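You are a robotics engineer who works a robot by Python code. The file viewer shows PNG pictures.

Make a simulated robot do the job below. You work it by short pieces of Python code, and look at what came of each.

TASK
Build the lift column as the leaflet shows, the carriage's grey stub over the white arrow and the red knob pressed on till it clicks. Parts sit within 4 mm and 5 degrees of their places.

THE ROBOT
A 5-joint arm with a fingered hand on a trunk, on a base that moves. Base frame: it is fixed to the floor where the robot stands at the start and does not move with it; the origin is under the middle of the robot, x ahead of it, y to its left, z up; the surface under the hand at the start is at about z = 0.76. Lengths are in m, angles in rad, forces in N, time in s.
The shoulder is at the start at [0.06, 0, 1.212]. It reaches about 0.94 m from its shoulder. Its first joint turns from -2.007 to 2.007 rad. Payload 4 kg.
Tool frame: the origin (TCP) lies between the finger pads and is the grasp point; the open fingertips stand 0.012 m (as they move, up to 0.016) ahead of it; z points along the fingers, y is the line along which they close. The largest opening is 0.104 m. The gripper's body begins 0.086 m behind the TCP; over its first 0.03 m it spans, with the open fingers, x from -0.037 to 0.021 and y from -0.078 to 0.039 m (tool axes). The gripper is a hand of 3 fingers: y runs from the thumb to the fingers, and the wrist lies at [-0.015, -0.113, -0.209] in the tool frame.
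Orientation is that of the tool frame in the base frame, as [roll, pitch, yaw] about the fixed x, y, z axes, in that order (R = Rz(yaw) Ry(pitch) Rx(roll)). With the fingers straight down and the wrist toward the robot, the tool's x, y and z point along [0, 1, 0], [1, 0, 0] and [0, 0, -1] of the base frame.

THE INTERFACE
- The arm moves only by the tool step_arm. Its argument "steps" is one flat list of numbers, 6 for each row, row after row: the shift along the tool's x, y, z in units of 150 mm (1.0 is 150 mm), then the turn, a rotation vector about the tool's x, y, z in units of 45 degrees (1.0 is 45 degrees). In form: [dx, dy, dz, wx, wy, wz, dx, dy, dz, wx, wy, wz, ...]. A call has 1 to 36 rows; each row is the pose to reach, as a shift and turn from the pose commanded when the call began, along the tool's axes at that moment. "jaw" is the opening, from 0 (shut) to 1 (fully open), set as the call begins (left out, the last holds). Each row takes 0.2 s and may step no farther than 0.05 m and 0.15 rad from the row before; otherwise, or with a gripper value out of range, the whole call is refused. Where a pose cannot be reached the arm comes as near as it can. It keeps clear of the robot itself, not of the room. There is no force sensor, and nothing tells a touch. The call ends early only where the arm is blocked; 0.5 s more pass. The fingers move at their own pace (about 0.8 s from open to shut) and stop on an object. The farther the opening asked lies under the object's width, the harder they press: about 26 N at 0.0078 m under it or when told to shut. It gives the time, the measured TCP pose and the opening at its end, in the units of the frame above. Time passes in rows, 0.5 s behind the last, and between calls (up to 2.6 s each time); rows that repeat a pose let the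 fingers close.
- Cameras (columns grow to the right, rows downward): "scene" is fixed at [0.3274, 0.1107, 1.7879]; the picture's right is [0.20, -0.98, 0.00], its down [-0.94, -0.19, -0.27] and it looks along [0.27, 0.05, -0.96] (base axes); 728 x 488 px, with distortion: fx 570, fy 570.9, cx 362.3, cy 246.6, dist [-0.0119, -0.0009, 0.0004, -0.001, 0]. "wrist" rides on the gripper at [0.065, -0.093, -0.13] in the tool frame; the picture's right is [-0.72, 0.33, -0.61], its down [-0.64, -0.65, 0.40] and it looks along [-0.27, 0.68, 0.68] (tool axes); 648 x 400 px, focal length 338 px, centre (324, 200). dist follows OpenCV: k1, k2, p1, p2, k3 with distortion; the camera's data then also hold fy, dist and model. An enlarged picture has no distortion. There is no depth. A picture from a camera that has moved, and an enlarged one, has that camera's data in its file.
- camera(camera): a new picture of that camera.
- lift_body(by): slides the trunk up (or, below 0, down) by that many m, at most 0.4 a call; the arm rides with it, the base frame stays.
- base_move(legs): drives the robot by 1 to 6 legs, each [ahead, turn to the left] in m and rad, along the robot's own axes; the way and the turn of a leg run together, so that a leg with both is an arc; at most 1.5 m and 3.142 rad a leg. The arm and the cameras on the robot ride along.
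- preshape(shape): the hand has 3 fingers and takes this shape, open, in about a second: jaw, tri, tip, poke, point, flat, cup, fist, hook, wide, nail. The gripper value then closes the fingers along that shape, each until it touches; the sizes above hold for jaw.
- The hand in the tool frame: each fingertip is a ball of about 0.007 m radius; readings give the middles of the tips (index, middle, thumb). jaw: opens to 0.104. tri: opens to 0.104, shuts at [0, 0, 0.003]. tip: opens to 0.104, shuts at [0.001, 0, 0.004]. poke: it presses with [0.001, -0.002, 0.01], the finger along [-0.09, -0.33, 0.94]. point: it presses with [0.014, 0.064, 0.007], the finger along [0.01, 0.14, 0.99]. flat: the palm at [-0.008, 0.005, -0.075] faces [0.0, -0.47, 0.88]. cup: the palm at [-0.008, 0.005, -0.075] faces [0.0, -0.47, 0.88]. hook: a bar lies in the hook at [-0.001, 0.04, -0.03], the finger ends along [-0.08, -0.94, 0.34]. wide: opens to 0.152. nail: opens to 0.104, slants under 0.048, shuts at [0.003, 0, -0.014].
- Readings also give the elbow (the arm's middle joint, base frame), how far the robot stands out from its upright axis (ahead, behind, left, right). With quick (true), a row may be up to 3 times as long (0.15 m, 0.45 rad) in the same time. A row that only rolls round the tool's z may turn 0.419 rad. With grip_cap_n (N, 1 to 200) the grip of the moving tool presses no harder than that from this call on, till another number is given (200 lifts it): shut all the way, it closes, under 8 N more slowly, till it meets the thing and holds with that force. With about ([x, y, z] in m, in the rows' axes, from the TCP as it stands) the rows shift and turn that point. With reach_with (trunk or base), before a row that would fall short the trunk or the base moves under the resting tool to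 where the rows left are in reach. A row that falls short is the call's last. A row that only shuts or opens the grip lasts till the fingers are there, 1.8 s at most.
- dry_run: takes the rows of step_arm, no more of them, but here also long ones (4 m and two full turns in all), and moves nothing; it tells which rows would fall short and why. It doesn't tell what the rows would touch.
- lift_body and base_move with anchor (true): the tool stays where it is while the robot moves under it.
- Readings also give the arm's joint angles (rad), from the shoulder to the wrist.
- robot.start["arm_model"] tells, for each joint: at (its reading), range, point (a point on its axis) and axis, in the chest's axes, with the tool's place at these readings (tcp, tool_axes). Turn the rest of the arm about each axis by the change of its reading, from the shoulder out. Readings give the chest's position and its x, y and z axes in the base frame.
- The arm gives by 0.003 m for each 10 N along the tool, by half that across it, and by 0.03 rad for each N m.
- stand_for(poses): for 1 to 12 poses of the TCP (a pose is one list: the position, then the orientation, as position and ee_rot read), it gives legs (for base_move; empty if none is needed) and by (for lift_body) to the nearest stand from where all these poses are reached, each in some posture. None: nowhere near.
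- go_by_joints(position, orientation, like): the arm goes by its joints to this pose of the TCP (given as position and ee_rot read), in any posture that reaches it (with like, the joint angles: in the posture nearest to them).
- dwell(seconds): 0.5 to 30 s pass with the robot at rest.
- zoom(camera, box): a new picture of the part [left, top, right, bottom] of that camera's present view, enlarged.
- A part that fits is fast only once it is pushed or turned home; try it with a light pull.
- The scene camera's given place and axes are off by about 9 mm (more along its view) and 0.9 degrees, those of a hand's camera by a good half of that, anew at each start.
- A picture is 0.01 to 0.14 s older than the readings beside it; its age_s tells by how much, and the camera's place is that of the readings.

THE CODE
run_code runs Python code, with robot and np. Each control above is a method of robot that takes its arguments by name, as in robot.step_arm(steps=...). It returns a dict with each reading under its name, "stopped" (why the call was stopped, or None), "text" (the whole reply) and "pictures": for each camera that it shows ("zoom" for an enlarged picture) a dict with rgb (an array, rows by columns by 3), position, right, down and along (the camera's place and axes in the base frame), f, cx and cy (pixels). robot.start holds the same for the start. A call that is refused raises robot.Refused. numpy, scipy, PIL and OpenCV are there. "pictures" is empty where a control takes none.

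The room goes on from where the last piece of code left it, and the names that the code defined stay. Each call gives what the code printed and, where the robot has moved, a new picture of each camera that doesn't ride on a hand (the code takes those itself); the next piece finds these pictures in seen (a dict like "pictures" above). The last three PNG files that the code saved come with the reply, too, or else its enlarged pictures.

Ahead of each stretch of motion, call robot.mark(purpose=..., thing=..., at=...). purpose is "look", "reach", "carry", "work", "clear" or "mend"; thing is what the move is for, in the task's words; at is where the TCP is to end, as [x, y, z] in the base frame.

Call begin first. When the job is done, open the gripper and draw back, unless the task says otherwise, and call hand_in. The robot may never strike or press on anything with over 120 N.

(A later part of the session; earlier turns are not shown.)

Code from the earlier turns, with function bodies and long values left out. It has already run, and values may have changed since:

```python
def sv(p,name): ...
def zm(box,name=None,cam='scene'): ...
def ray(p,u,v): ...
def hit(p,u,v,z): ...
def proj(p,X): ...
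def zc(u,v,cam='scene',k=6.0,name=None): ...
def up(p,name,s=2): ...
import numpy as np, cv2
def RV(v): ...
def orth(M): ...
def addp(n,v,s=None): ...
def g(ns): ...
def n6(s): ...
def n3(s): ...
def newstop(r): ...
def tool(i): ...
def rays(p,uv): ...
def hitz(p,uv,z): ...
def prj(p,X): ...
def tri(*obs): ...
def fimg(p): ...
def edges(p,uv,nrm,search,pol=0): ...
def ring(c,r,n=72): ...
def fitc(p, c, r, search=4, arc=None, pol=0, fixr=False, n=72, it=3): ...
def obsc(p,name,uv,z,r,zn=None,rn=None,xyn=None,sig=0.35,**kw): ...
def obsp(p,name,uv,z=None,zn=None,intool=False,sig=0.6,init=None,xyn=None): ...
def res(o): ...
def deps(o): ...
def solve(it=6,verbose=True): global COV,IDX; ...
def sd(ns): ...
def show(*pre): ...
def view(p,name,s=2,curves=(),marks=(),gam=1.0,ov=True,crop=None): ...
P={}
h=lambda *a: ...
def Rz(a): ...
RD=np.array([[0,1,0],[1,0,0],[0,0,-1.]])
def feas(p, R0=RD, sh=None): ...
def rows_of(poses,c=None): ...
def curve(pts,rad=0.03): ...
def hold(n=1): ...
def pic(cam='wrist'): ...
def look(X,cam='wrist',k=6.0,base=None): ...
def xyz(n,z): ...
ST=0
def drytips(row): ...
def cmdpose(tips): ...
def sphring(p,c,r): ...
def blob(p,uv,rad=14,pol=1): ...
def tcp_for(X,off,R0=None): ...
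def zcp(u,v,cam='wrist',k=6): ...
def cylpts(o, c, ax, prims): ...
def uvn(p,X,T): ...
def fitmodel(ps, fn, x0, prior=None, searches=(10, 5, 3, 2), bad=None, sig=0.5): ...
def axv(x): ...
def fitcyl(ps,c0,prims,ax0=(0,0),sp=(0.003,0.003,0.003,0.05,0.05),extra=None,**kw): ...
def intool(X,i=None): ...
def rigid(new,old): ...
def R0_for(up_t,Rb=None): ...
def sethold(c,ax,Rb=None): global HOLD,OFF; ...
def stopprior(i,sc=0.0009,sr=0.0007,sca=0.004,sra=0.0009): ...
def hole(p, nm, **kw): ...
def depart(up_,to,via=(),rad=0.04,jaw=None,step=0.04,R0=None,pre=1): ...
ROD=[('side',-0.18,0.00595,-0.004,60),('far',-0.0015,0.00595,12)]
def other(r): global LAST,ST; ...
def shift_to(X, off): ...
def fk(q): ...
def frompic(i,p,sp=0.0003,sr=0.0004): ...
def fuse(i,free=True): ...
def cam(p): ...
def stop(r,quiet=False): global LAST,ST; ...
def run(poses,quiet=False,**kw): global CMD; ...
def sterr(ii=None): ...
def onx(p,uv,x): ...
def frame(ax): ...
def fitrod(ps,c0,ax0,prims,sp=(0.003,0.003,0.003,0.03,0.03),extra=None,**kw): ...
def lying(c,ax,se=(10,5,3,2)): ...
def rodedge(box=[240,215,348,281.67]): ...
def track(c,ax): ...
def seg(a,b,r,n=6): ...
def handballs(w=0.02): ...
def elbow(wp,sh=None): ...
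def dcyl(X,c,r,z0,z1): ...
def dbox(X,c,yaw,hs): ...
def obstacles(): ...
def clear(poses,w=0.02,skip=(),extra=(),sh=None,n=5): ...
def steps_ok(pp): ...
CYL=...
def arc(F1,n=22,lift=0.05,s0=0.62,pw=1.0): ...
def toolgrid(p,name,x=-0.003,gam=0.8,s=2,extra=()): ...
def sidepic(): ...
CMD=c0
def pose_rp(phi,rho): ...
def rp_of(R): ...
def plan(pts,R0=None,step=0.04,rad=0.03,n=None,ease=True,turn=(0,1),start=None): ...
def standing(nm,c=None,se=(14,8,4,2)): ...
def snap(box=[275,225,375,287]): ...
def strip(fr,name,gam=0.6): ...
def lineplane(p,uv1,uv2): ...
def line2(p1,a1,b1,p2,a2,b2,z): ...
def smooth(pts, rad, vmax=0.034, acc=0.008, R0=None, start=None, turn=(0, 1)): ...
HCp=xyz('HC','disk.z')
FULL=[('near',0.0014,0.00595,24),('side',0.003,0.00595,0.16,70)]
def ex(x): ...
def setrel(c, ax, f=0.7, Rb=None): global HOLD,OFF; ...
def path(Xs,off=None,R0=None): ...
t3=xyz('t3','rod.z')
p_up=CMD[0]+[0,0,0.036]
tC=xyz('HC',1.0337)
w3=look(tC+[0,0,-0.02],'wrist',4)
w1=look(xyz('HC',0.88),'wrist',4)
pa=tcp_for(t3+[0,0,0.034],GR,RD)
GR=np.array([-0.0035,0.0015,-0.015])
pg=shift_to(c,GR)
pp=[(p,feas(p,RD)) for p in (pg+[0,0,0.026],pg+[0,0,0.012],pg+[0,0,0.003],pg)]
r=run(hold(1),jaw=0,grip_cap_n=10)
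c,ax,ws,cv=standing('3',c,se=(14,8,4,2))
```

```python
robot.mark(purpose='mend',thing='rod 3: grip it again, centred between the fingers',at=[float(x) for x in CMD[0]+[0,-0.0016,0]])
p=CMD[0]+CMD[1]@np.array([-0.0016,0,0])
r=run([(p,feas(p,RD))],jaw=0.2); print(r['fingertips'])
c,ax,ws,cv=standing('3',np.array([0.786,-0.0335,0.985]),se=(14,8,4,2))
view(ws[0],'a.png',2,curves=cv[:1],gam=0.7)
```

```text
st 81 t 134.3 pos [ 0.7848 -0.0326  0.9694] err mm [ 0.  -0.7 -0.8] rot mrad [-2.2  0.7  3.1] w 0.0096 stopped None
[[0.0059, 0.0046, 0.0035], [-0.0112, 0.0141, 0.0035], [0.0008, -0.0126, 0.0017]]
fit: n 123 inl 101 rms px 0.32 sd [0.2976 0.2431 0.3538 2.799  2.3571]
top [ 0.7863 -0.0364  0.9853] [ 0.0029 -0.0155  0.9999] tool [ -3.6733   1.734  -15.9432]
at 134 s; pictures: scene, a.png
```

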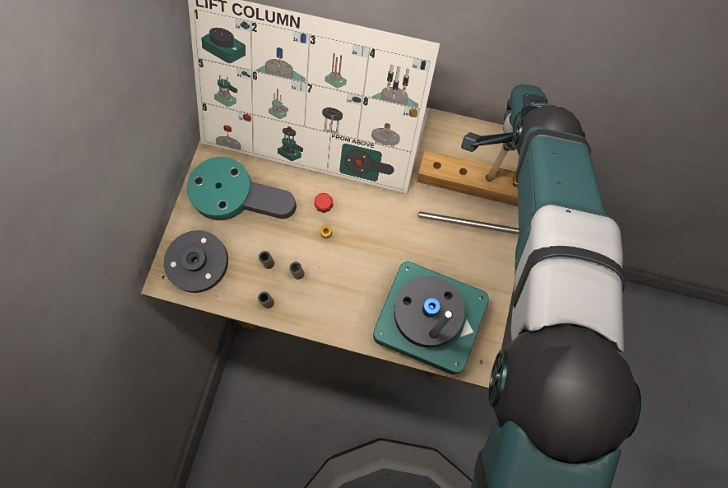

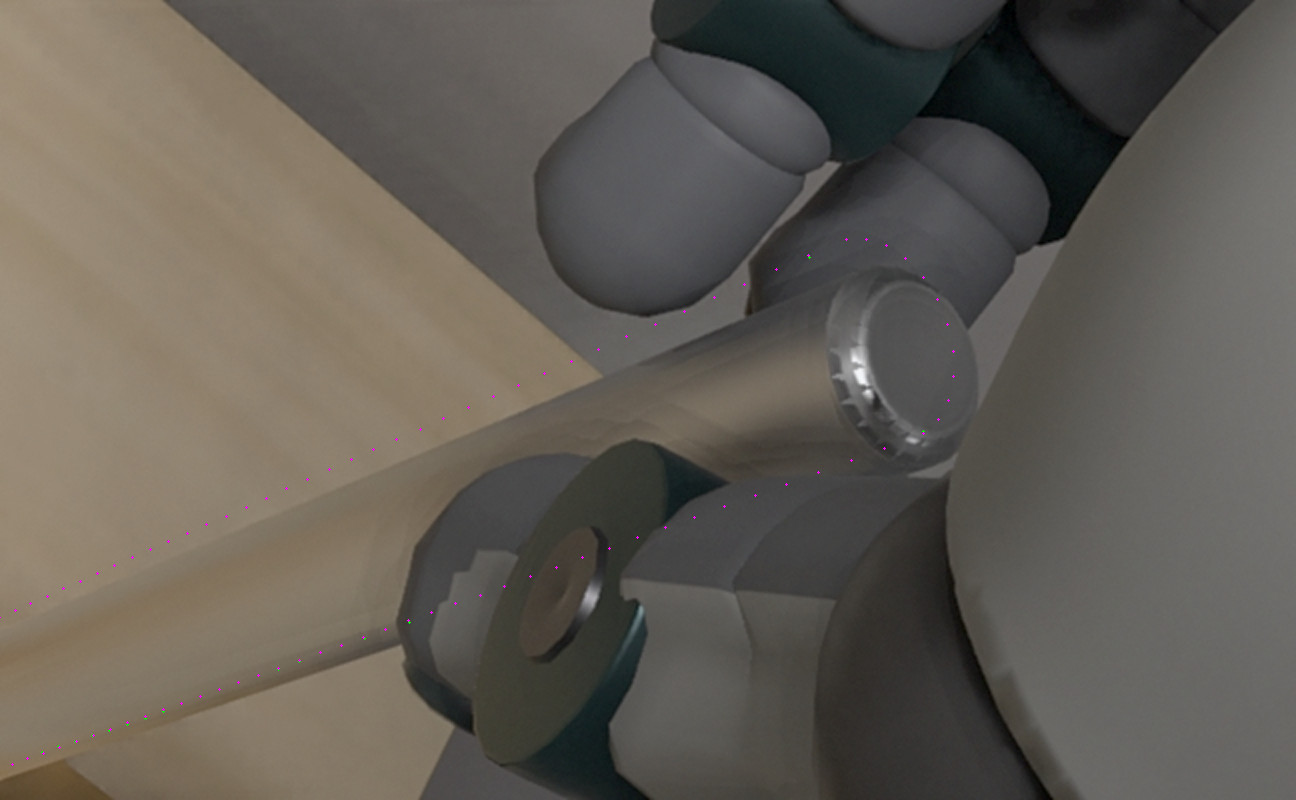

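```python
rr=robot.camera(camera='wrist'); print({k:v for k,v in rr.items() if k not in('pictures','text')}); print(rr['text'][:300])
c,ax,ws,cv=standing('3',np.array([0.785,-0.038,0.985]),se=(24,14,8,4,2))
view(ws[0],'a.png',2,curves=cv[:1],gam=0.7)
```

```text
{'stopped': None, 'taken': ''}
taken
fit: n 145 inl 139 rms px 0.28 sd [0.2136 0.1699 0.251  2.3111 1.8746]
top [ 0.7871 -0.0346  0.9905] [ 0.0063 -0.0066  1.    ] tool [ -1.9127   2.4961 -21.1345]
at 135 s; pictures: a.png
```

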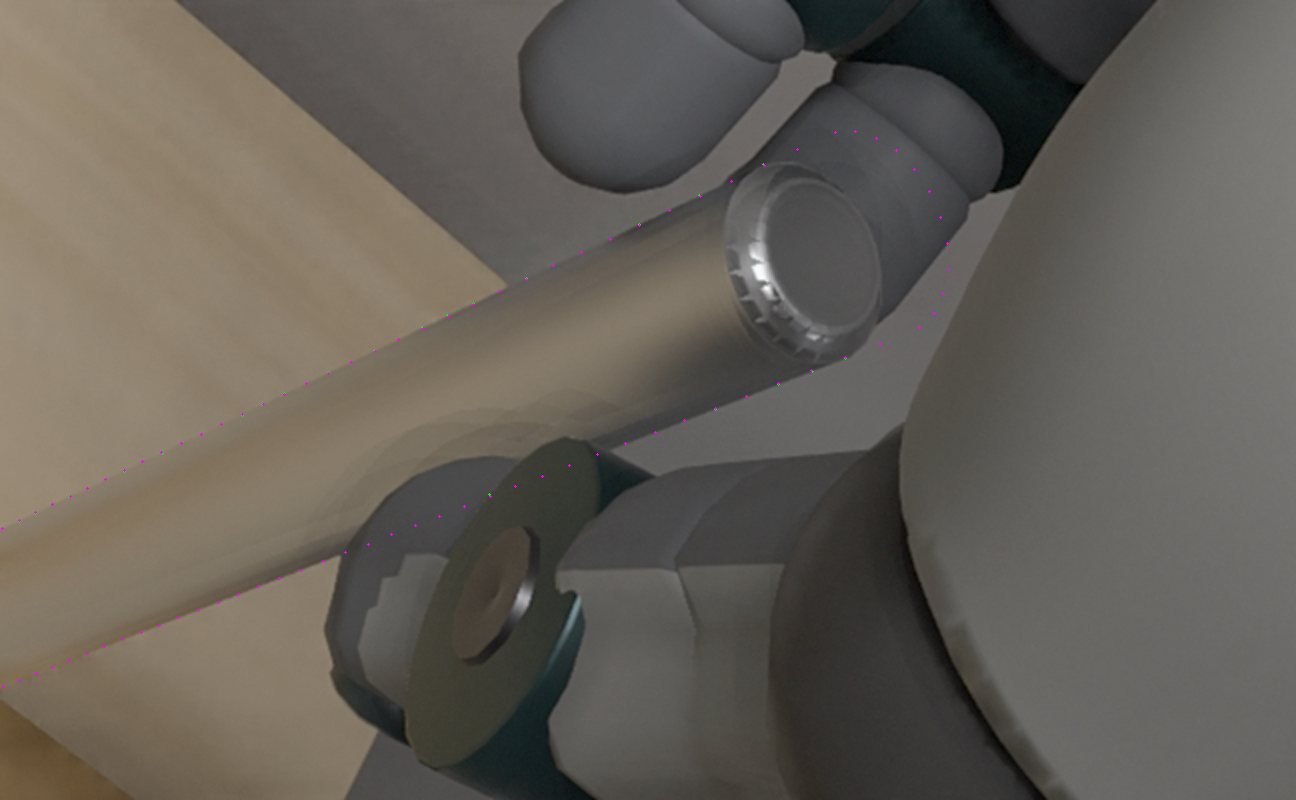

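```python
c,ax,ws,cv=standing('3',np.array([0.7868,-0.0342,0.985]),se=(8,4,2))
view(ws[0],'a.png',2,curves=cv[:1],gam=0.7)
ct=intool(c)
if -0.0028<ct[0]<-0.0008 and -0.0005<ct[1]<0.003:
    r=run(hold(1),jaw=0,grip_cap_n=10); print(r['fingertips'])
    c,ax,ws,cv=standing('3',c,se=(14,8,4,2))
    view(ws[0],'b.png',2,curves=cv[:1],gam=0.7)
```

```text
fit: n 160 inl 150 rms px 0.24 sd [0.1852 0.1479 0.2149 2.1157 1.7216]
top [ 0.7867 -0.0343  0.9853] [ 0.0037 -0.0046  1.    ] tool [ -1.5905   2.0652 -15.9082]
st 82 t 136.2 pos [ 0.7848 -0.0326  0.9692] err mm [ 0.  -0.6 -0.9] rot mrad [-2.2  0.9  3.1] w 0.0025 stopped None
[[0.0057, 0.009, 0.0044], [-0.012, 0.0087, 0.0045], [0.0008, -0.0092, 0.0034]]
fit: n 162 inl 150 rms px 0.26 sd [0.2366 0.1867 0.2701 2.4868 2.0228]
top [ 0.7866 -0.0354  0.9854] [ 0.0038 -0.0103  0.9999] tool [ -2.7156   2.0278 -16.2342]
at 136 s; pictures: scene, a.png, b.png
```

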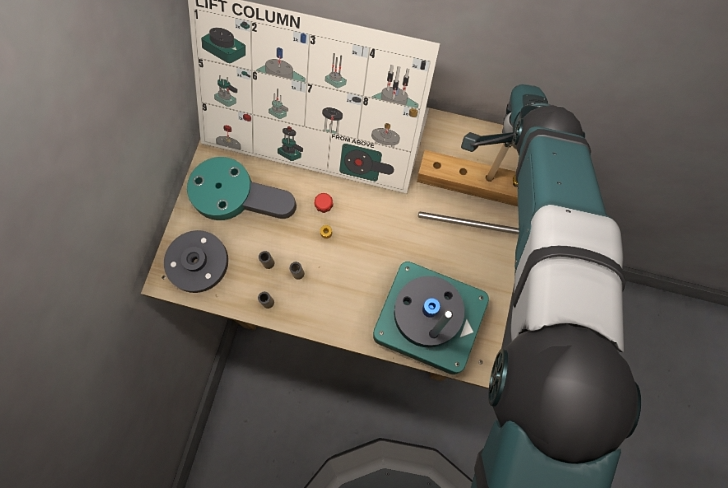

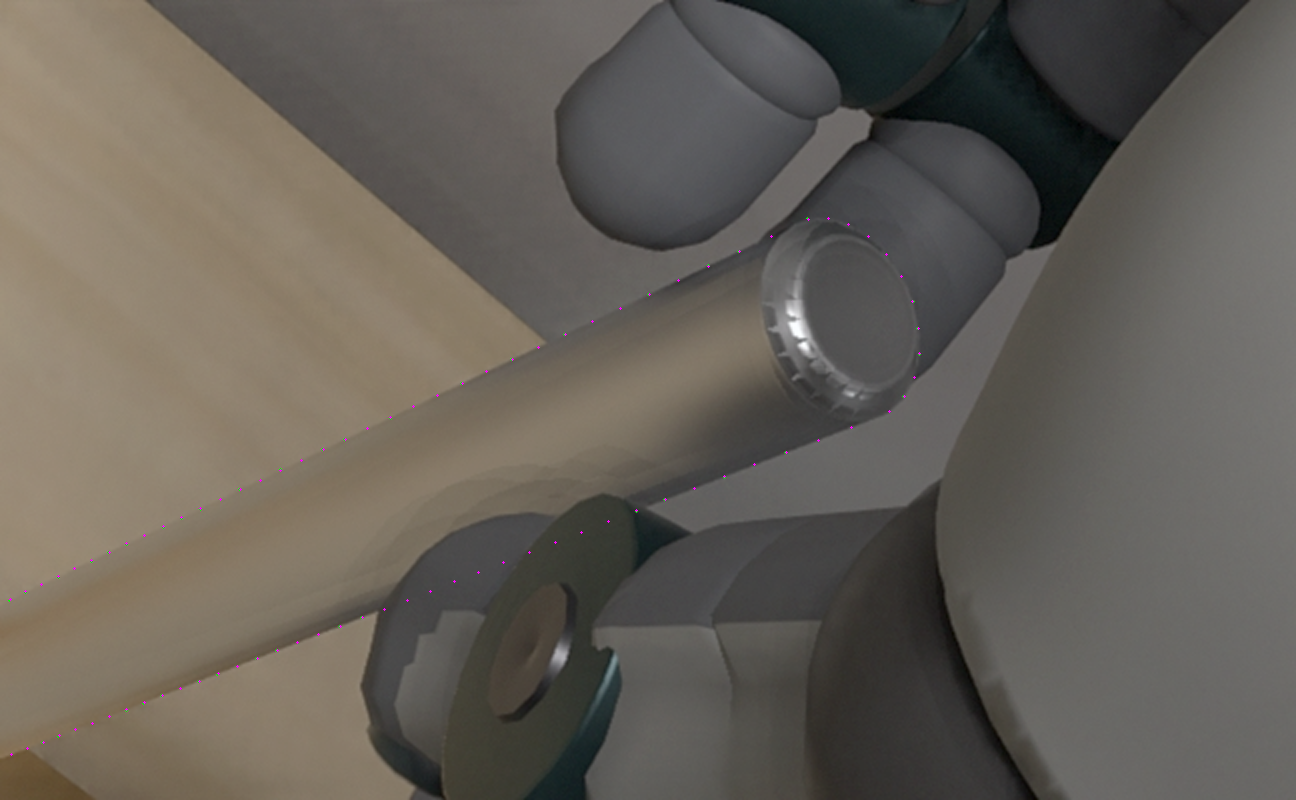

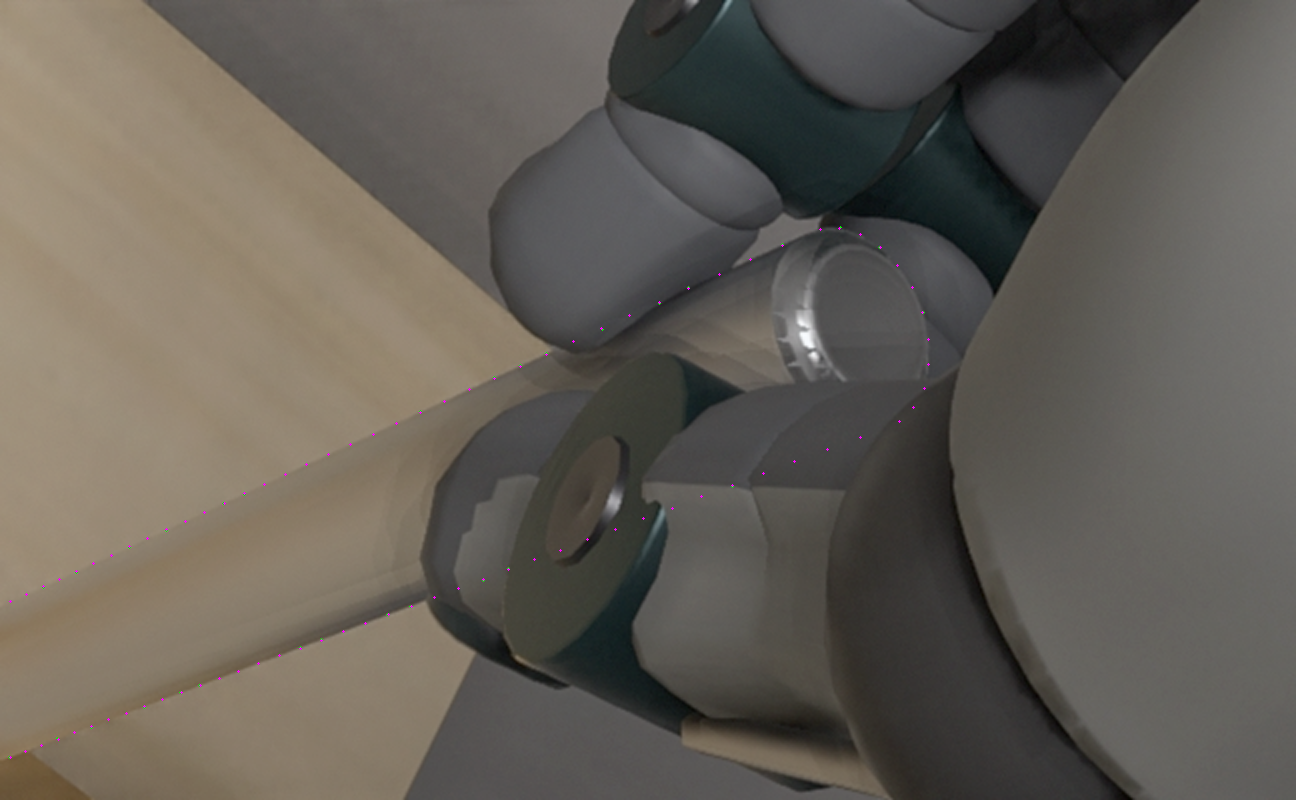

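```python
RTOP=intool(c); foot=c-ax*0.22
setrel(foot,ax,0.5)
CYL.pop('rod3')
HAp=xyz('HA','disk.z')
pe=tcp_for(HAp+[0,0,0.008],OFF)
p0=CMD[0]
pp=smooth([p0+[0,0,0.112],pe+[0.012,-0.004,0.03],pe],[0.045,0.025],vmax=0.034,acc=0.008,turn=(0.15,0.8))
ex_=[('rod',*q) for q in seg(OFF,RTOP,0.006,12)]
print(len(pp),steps_ok(pp)); clear(pp[4:],0.005,extra=ex_,n=7)
print(np.round([ (p+R@OFF)*1e3 for p,R in pp[:9]]))
clear(path([HAp+[0,0,-0.038]]),0.025)
```

```text
OFF [ -0.5609   1.1781 204.2175] up [-0.0111  0.0041 -0.9999]
16 (np.float64(0.033617468784442626), np.float64(0.03238676526776468))
clear [(('rod', 'disk'), 2, 11), (('rod', 'coupler'), 21, 9), (('rod', 'block'), 37, 11), (('rod', 'screw'), 44, 0), (('thumb', 'rodC'), 53, 11), (('rod', 'rodC'), 57, 11), (('rod', 'rack'), 57, 0)]
[[786. -33. 771.]
 [786. -33. 785.]
 [786. -33. 806.]
 [786. -33. 836.]
 [776. -28. 867.]
 [748. -16. 879.]
 [718.  -3. 880.]
 [687.  10. 881.]
 [657.  24. 882.]]
clear [(('thumb', 'rodC'), 35, 0), (('fing', 'rodC'), 66, 0), (('palm', 'rodC'), 71, 0), (('wrist', 'rodC'), 100, 0), (('thumb', 'coupler'), 122, 0)]
at 136 s; pictures: none, as the robot has not moved
```

```python
robot.mark(purpose='carry',thing='rod 3 to its hole in the base',at=[float(x) for x in pe])
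r=run(pp); print(r['fingertips'])
o,R=tool(ST); top=o+R@RTOP
w1=look(HAp,'wrist',6); s1_=look(HAp,'scene',6); w2=look(top+[0,0,-0.07],'wrist',3)
view(w1,'a.png',2,curves=[ring(HAp,0.0077)],gam=0.7)
view(s1_,'b.png',2,curves=[ring(HAp,0.0077)],gam=0.7)
view(w2,'c.png',2,curves=[ring(top,0.0045)],gam=0.7)
```

```text
st 83 t 139.7 pos [0.5168 0.0855 1.061 ] err mm [-0.9 -0.5  0. ] rot mrad [ 1.4  4.  -3.8] w 0.0026 stopped None
[[0.0057, 0.009, 0.0044], [-0.0113, 0.008, 0.0035], [0.0001, -0.0083, 0.0027]]
at 140 s; pictures: scene, a.png, b.png, c.png
```

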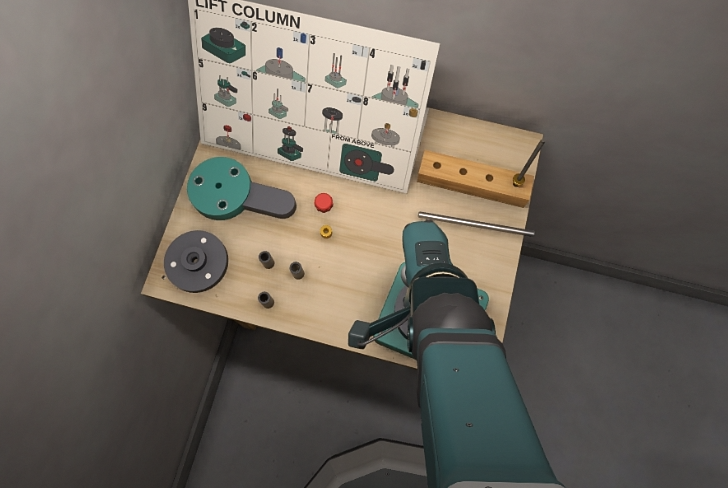

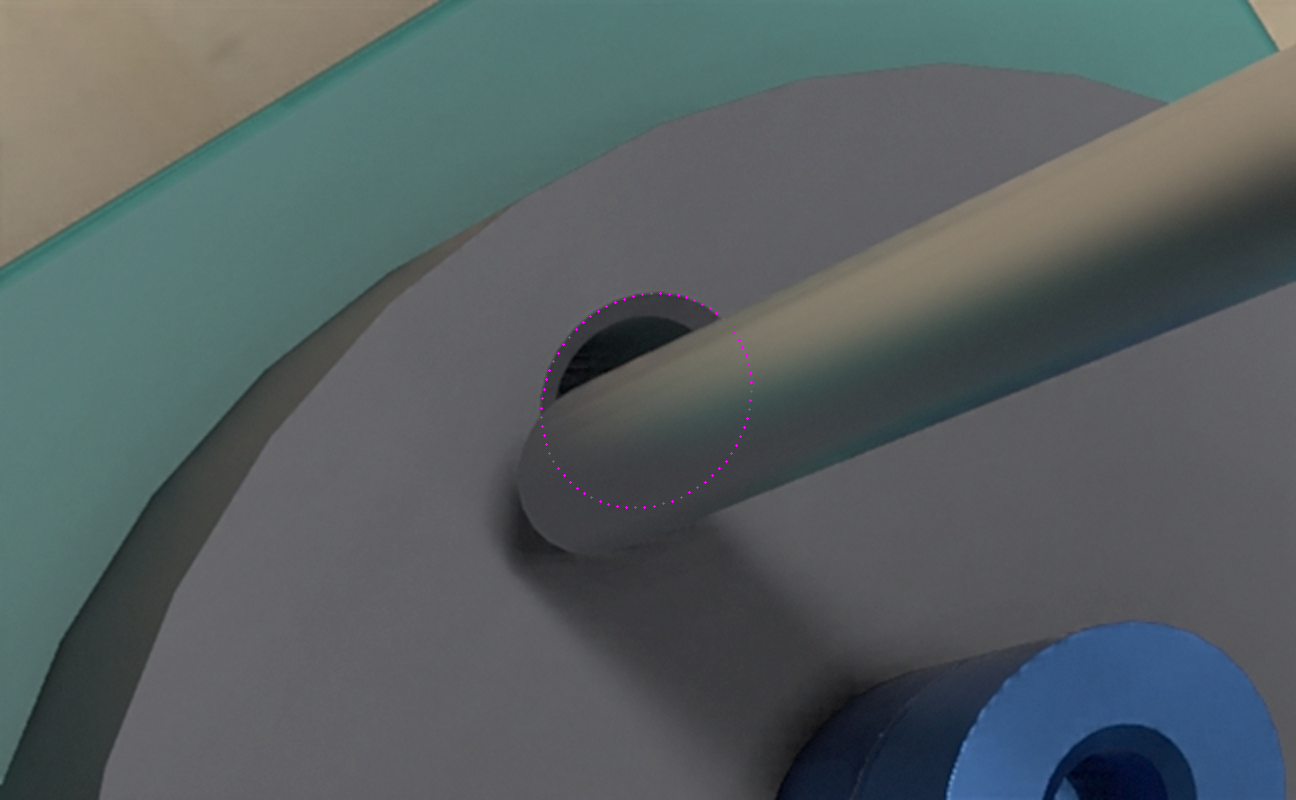

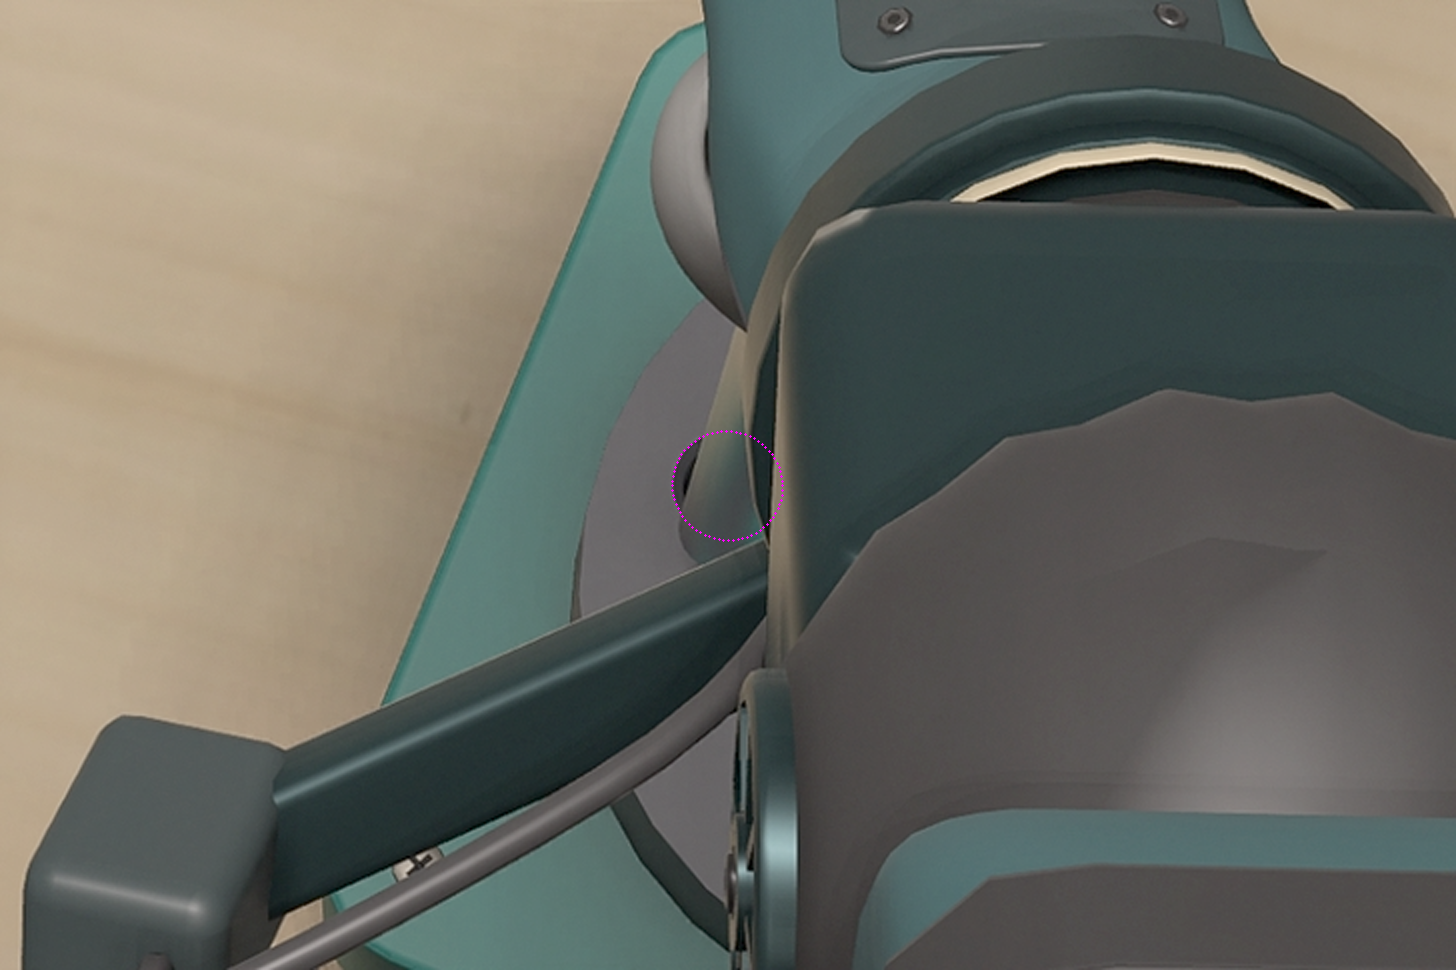

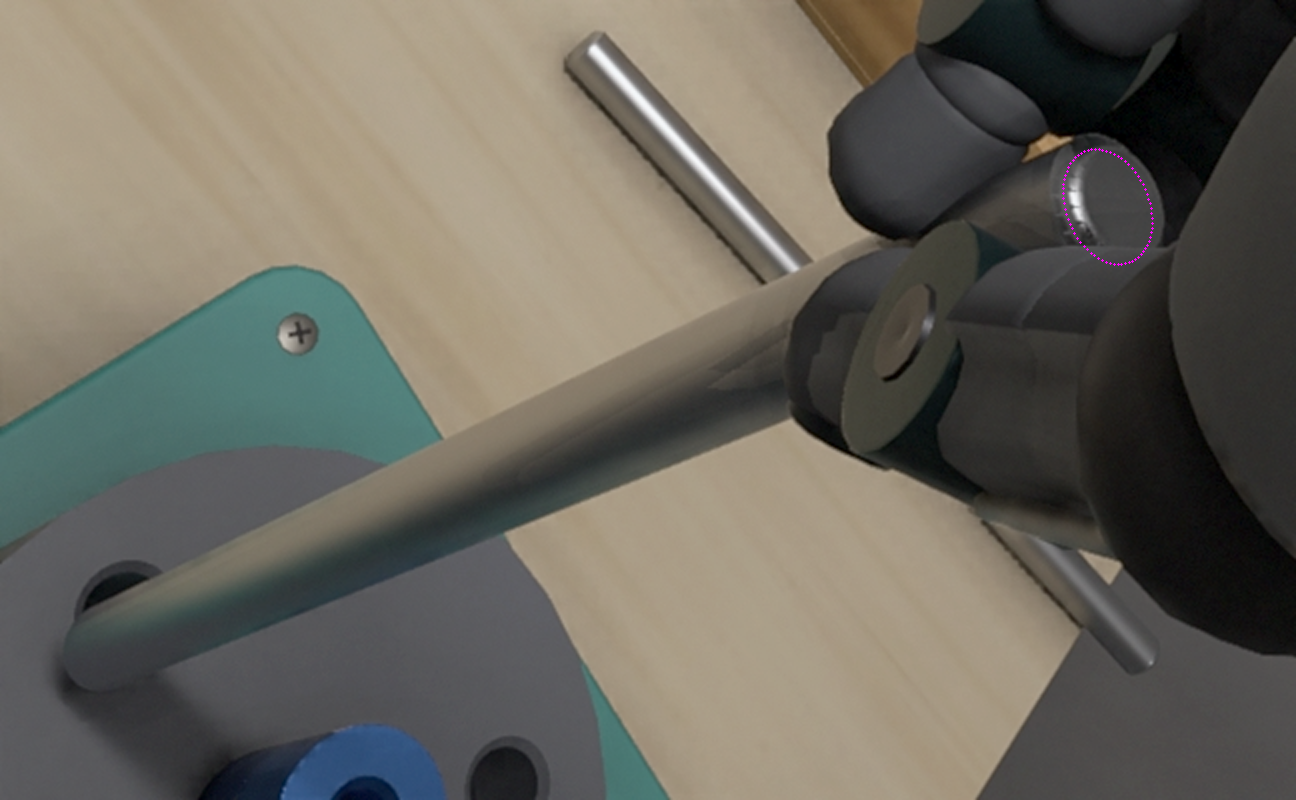

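```python
w1=look(HAp,'wrist',6)
obsc(w1,'HA',None,P['disk.z'],0.0077,zn='disk.z',rn='ho.r',search=3,fixr=True,arc=(185,305))
wB=look(xyz('HB','disk.z'),'wrist',6); hole(wB,'HB')
solve(); HAp=xyz('HA','disk.z')
o,R=tool(ST); top=o+R@(RTOP+[-0.0007,0.0003,0])
w2=look(top+[0,0,-0.07],'wrist',3)
def ex(x): return (x[:3]+axv(x)*0.22-top)/np.array([0.001,0.001,0.0004])
c0=HAp+[-0.008,0.001,0.008]; a0=(top-c0)/0.22
c,ax,cv=fitcyl([w1,w2],c0,FULL,ax0=a0[:2],extra=ex,searches=(16,8,4,2))
print(c,ax,c-HAp,top,c+ax*.22, 'up in tool',R.T@ax)
view(w1,'a.png',2,curves=[cv[0],ring(HAp,0.0077)],gam=0.7)
view(s1_,'b.png',5,curves=[cylpts(cam(s1_)[0],c,ax,FULL)[0]],gam=0.6,crop=(280,160,440,300))
view(w2,'c.png',2,curves=[cv[1],ring(c+ax*.22,0.0045)],gam=0.7)
```

```text
HA       wrist [0.5202 0.0837 0.8488] r 7.70 rms 0.10 n 24 1.00
HB       wrist [0.5411 0.0177 0.8488] r 7.70 rms 0.32 n 72 1.00
chi [('cB', 'w0', 4.5), ('cC', 's0', 4.4), ('s3', 'w0', 3.7), ('bush', 's0', 3.4), ('scr', 's0', 3.6), ('scr', 'w0', 3.3), ('blue', 'w2', 4.6), ('GC', 's4', 3.1)]
scene [-1.2318  2.4876  1.7195 14.7977 -6.9948 23.9554] +- [0.8729 1.0009 1.2081 0.8056 0.7387 1.2455]
wrist [ 2.7196 -0.5864  5.1781  4.8458  2.0558 -7.5932] +- [0.3767 0.4135 1.3461 1.0013 0.7615 0.9944]
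fit: n 278 inl 272 rms px 0.27 sd [0.0982 0.054  0.3552 1.7626 0.8755]
[0.5118 0.084  0.8577] [ 0.0386 -0.0059  0.9992] [-0.0084  0.0004  0.0089] [0.5197 0.0825 1.0772] [0.5203 0.0827 1.0776] up in tool [-0.0214  0.0375 -0.9991]
at 140 s; pictures: a.png, b.png, c.png
```

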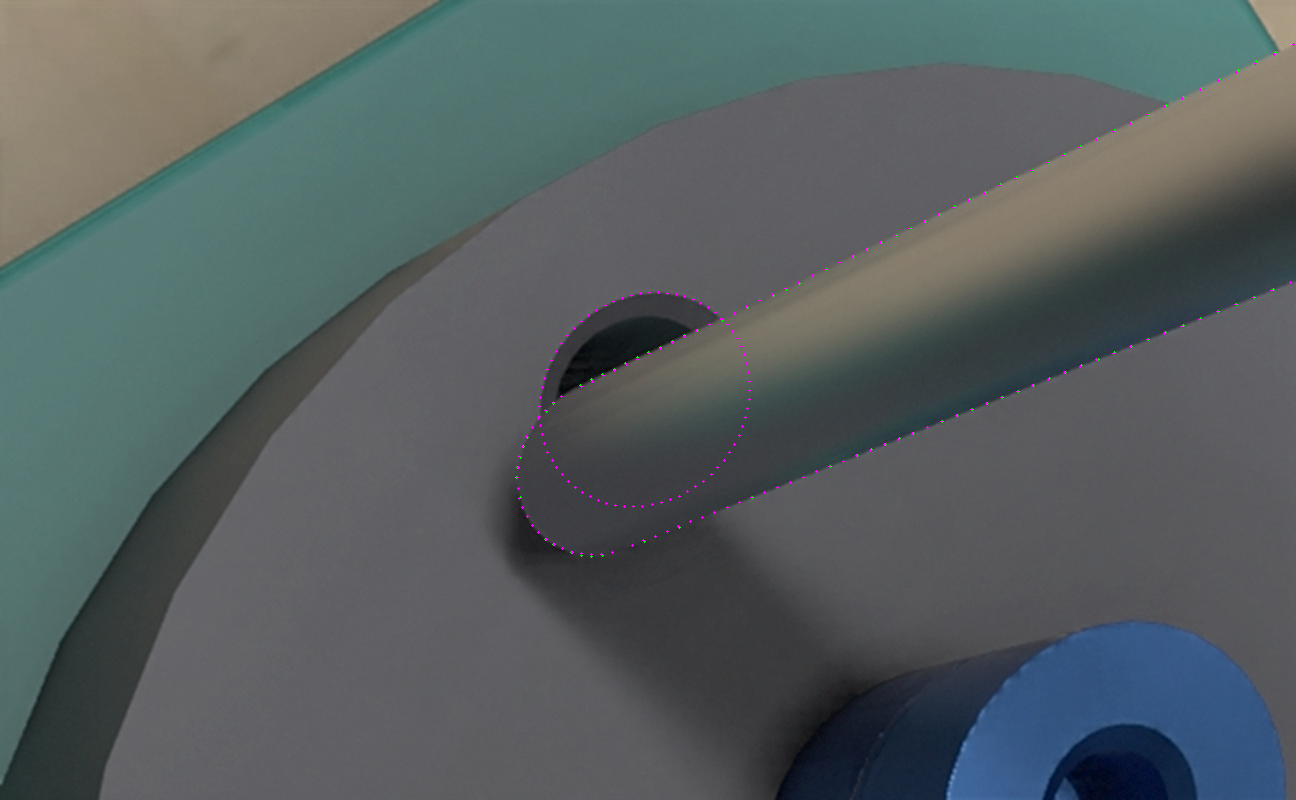

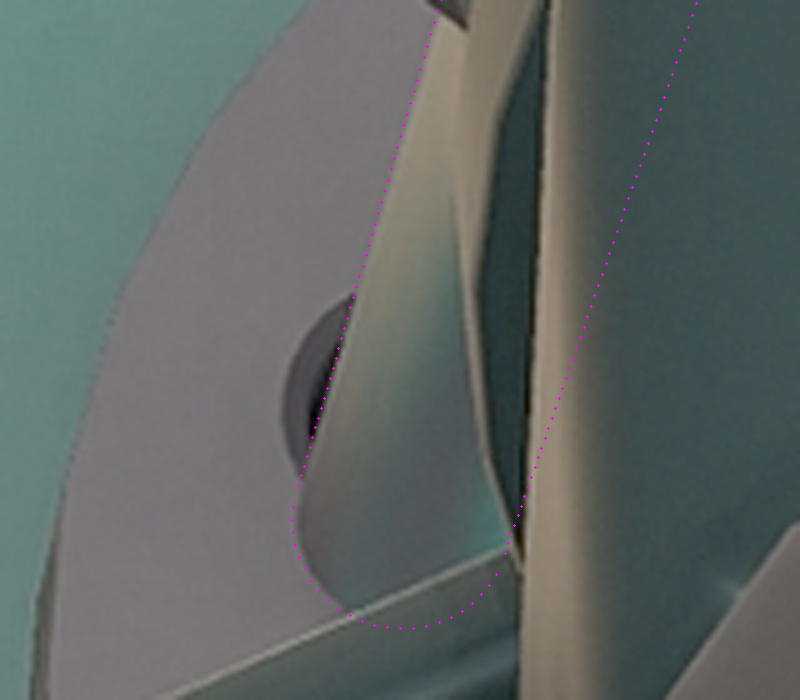

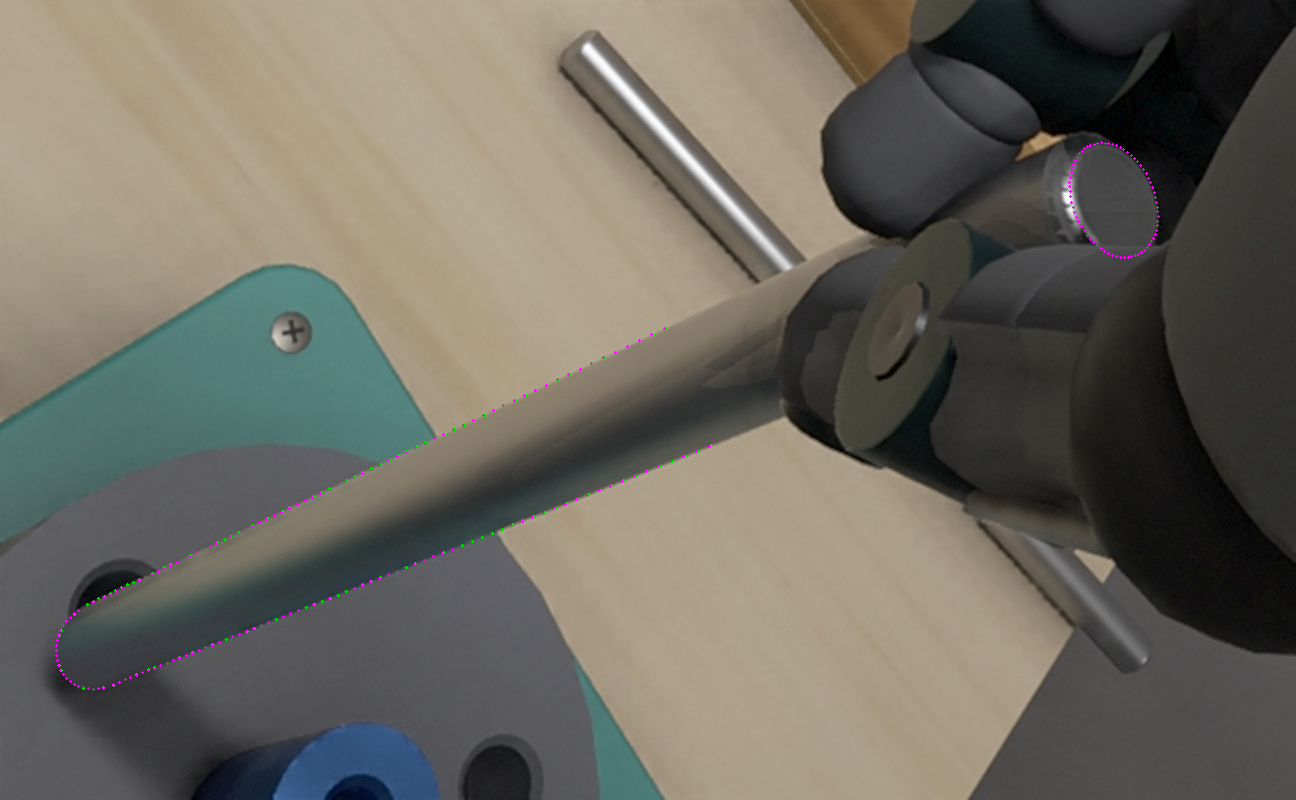

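```python
RTOP=intool(c+ax*0.22)
setrel(c+[0.0002,-0.0001,-0.0005],ax)
pp=path([HAp+[0,0,z] for z in (0.005,0.003)])
pp=[(CMD[0]*0.6+pp[0][0]*0.4,orth(CMD[1]*0.6+pp[0][1]*0.4))]+pp
robot.mark(purpose='carry',thing='rod 3 into its hole in the base',at=[float(x) for x in path([HAp+[0,0,-0.035]])[0][0]])
r=run(pp); print(r['fingertips'])
def footfit(Hn,dz,arc=None):
    Hp=xyz(Hn,'disk.z'); o,R=tool(ST); top=o+R@RTOP
    w1=look(Hp,'wrist',6); w2=look(top+[0,0,-0.07],'wrist',3)
    ex=lambda x:(x[:3]+axv(x)*0.22-top)/np.array([0.001,0.001,0.0004])
    c0=o+R@OFF; a0=(top-c0)/0.22
    c,ax,cv=fitcyl([w1,w2],c0,FULL,ax0=a0[:2],extra=ex,searches=(8,4,2))
    print(c,ax,'off hole',(c-Hp)*1e3); view(w1,'a.png',2,curves=[cv[0],ring(Hp,0.0077)],gam=0.7); return c,ax,w1
c,ax,w1=footfit('HA',0.003)
```

```text
OFF [  1.1121  -6.3135 203.7383] up [-0.0228  0.04   -0.9989]
st 84 t 140.8 pos [0.5174 0.0867 1.0556] err mm [-0.4 -0.   0. ] rot mrad [ 2.  -2.5 -1.5] w 0.0026 stopped None
[[0.0057, 0.009, 0.0044], [-0.0113, 0.008, 0.0035], [0.0001, -0.0083, 0.0027]]
fit: n 273 inl 270 rms px 0.25 sd [0.1094 0.0524 0.3406 1.8228 0.8505]
[0.5199 0.0836 0.8524] [0.0034 0.002  1.    ] off hole [-0.3452  0.0472  3.6475]
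at 141 s; pictures: scene, a.png
```

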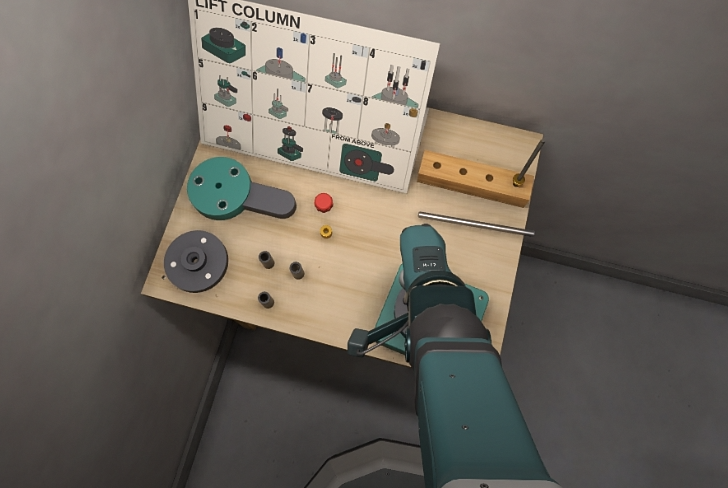

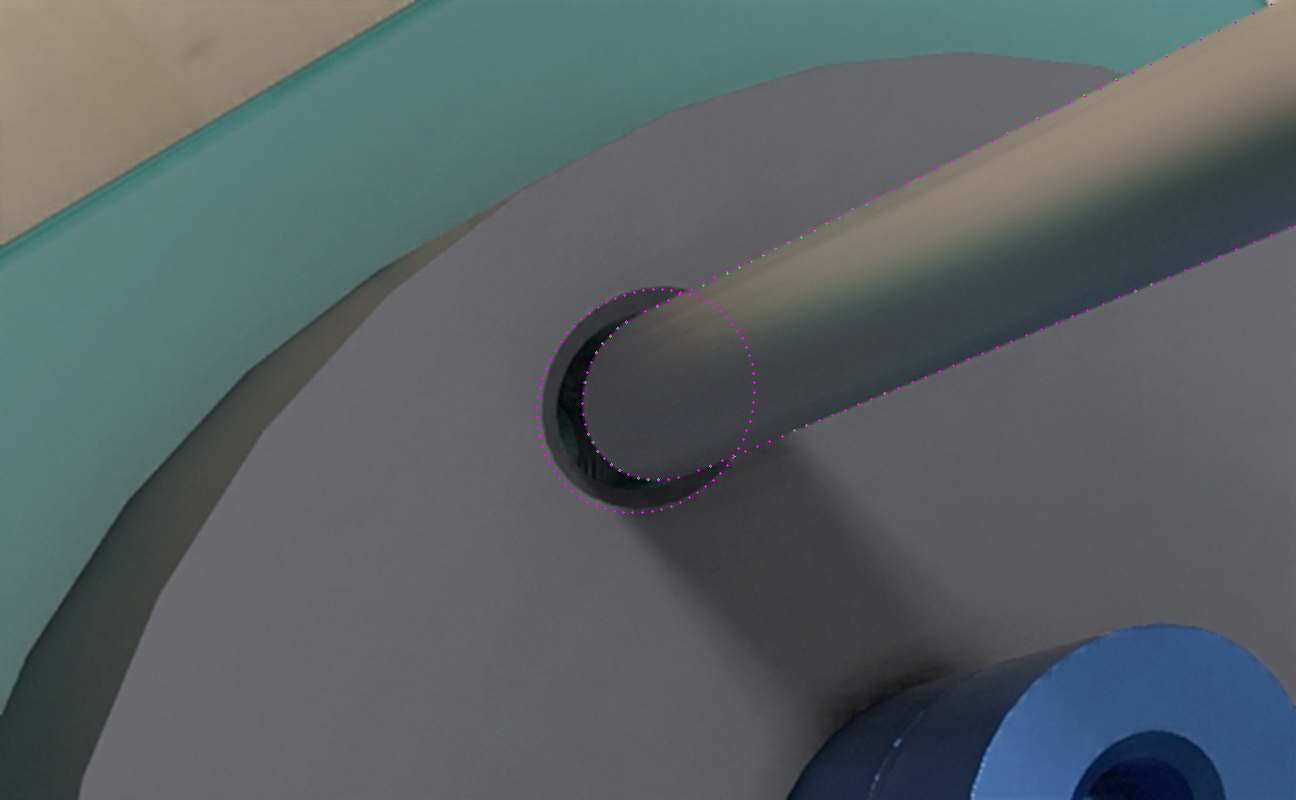

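```python
pp=path([HAp+[0,0,z] for z in (0.001,-0.0015,-0.005,-0.011,-0.019,-0.027,-0.033,-0.036,-0.038)])
r=run(pp); print(r['fingertips'])
o,R=tool(ST); print('top if not slipped',o+R@RTOP)
w1=look(HAp,'wrist',6); w3=look(o+R@RTOP,'wrist',6)
view(w1,'a.png',2,curves=[ring(HAp,0.0077)],gam=0.7)
view(w3,'c.png',2,curves=[ring(xyz('HA',1.0337),0.0045)],gam=0.6)
```

```text
st 85 t 142.8 pos [0.519  0.0871 1.0165] err mm [1.2 0.4 1.9] rot mrad [ 1.6 -2.6 -1.6] w 0.0027 stopped None
[[0.0057, 0.009, 0.0044], [-0.0111, 0.0082, 0.0031], [-0.0003, -0.0091, 0.0037]]
top if not slipped [0.5218 0.0846 1.0333]
at 143 s; pictures: scene, a.png, c.png
```

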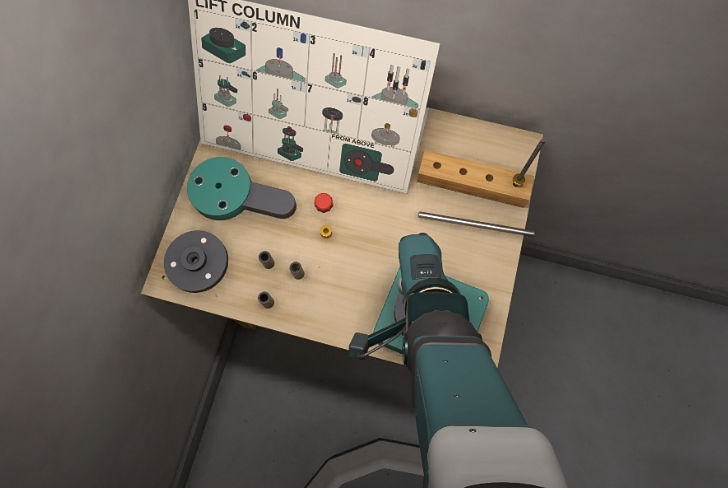

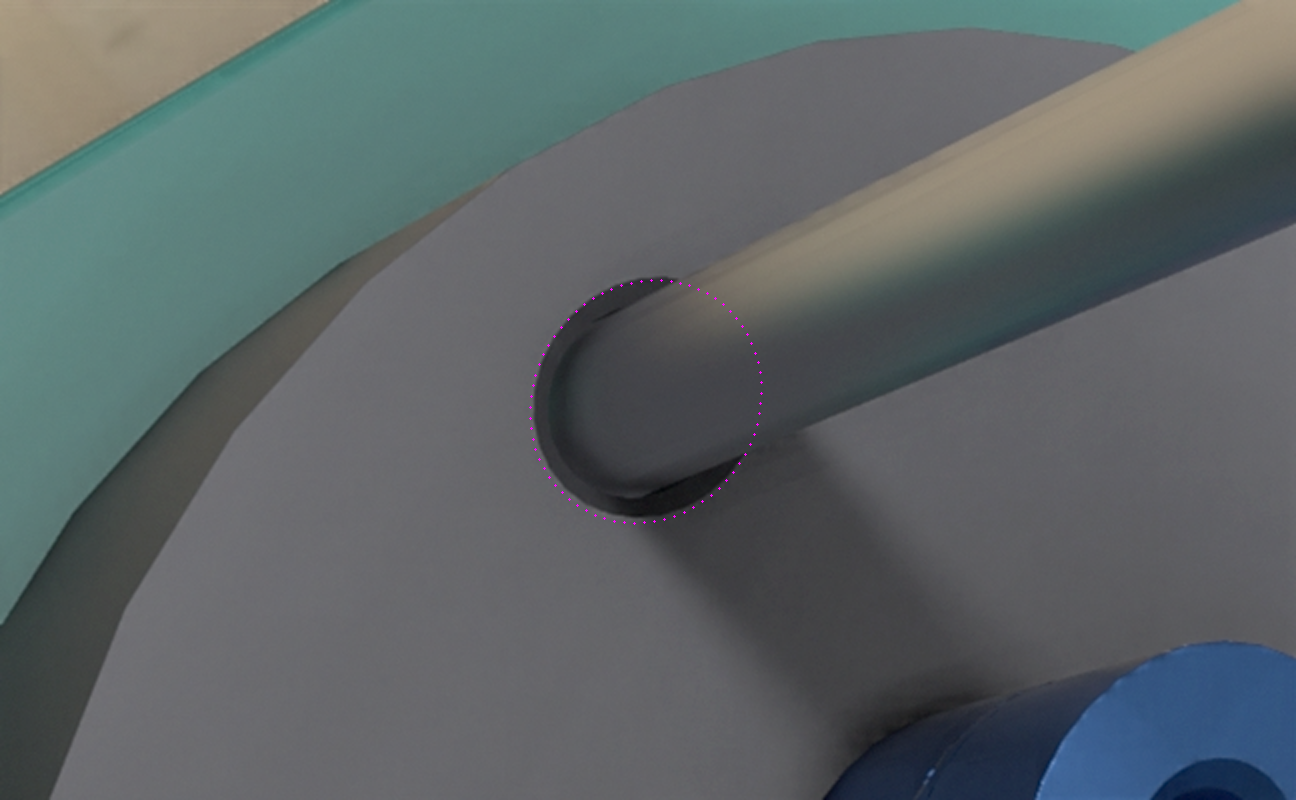

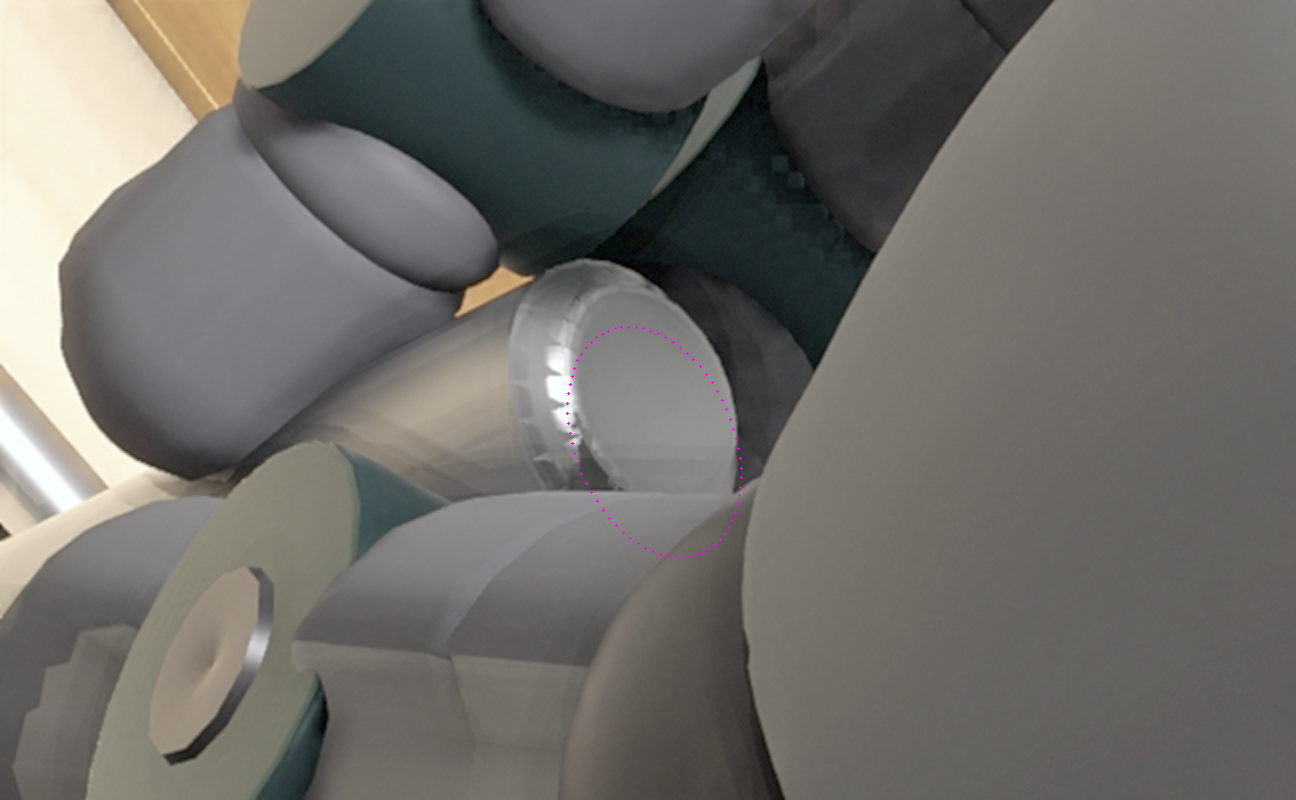

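```python
za=zcp(545,366,'scene',2); zb=zcp(364,366,'scene',2)
def grid(z,xs,ys): return [np.array([[x,y,z] for x in np.arange(xs[0],xs[1]+.001,0.01)]) for y in np.arange(ys[0],ys[1]+.001,0.2)]+[np.array([[x,y,z] for y in np.arange(ys[0],ys[1]+.001,0.01)]) for x in np.arange(xs[0],xs[1]+.001,0.2)]
view(za,'a.png',2,curves=grid(0,(0,1.0),(-1.2,0)),gam=0.6)
view(zb,'b.png',2,curves=[ring([0,0,0.0],0.326,200),ring([0,0,0.3],0.286,200)],gam=0.6)
```

```text
at 143 s; pictures: a.png, b.png
```

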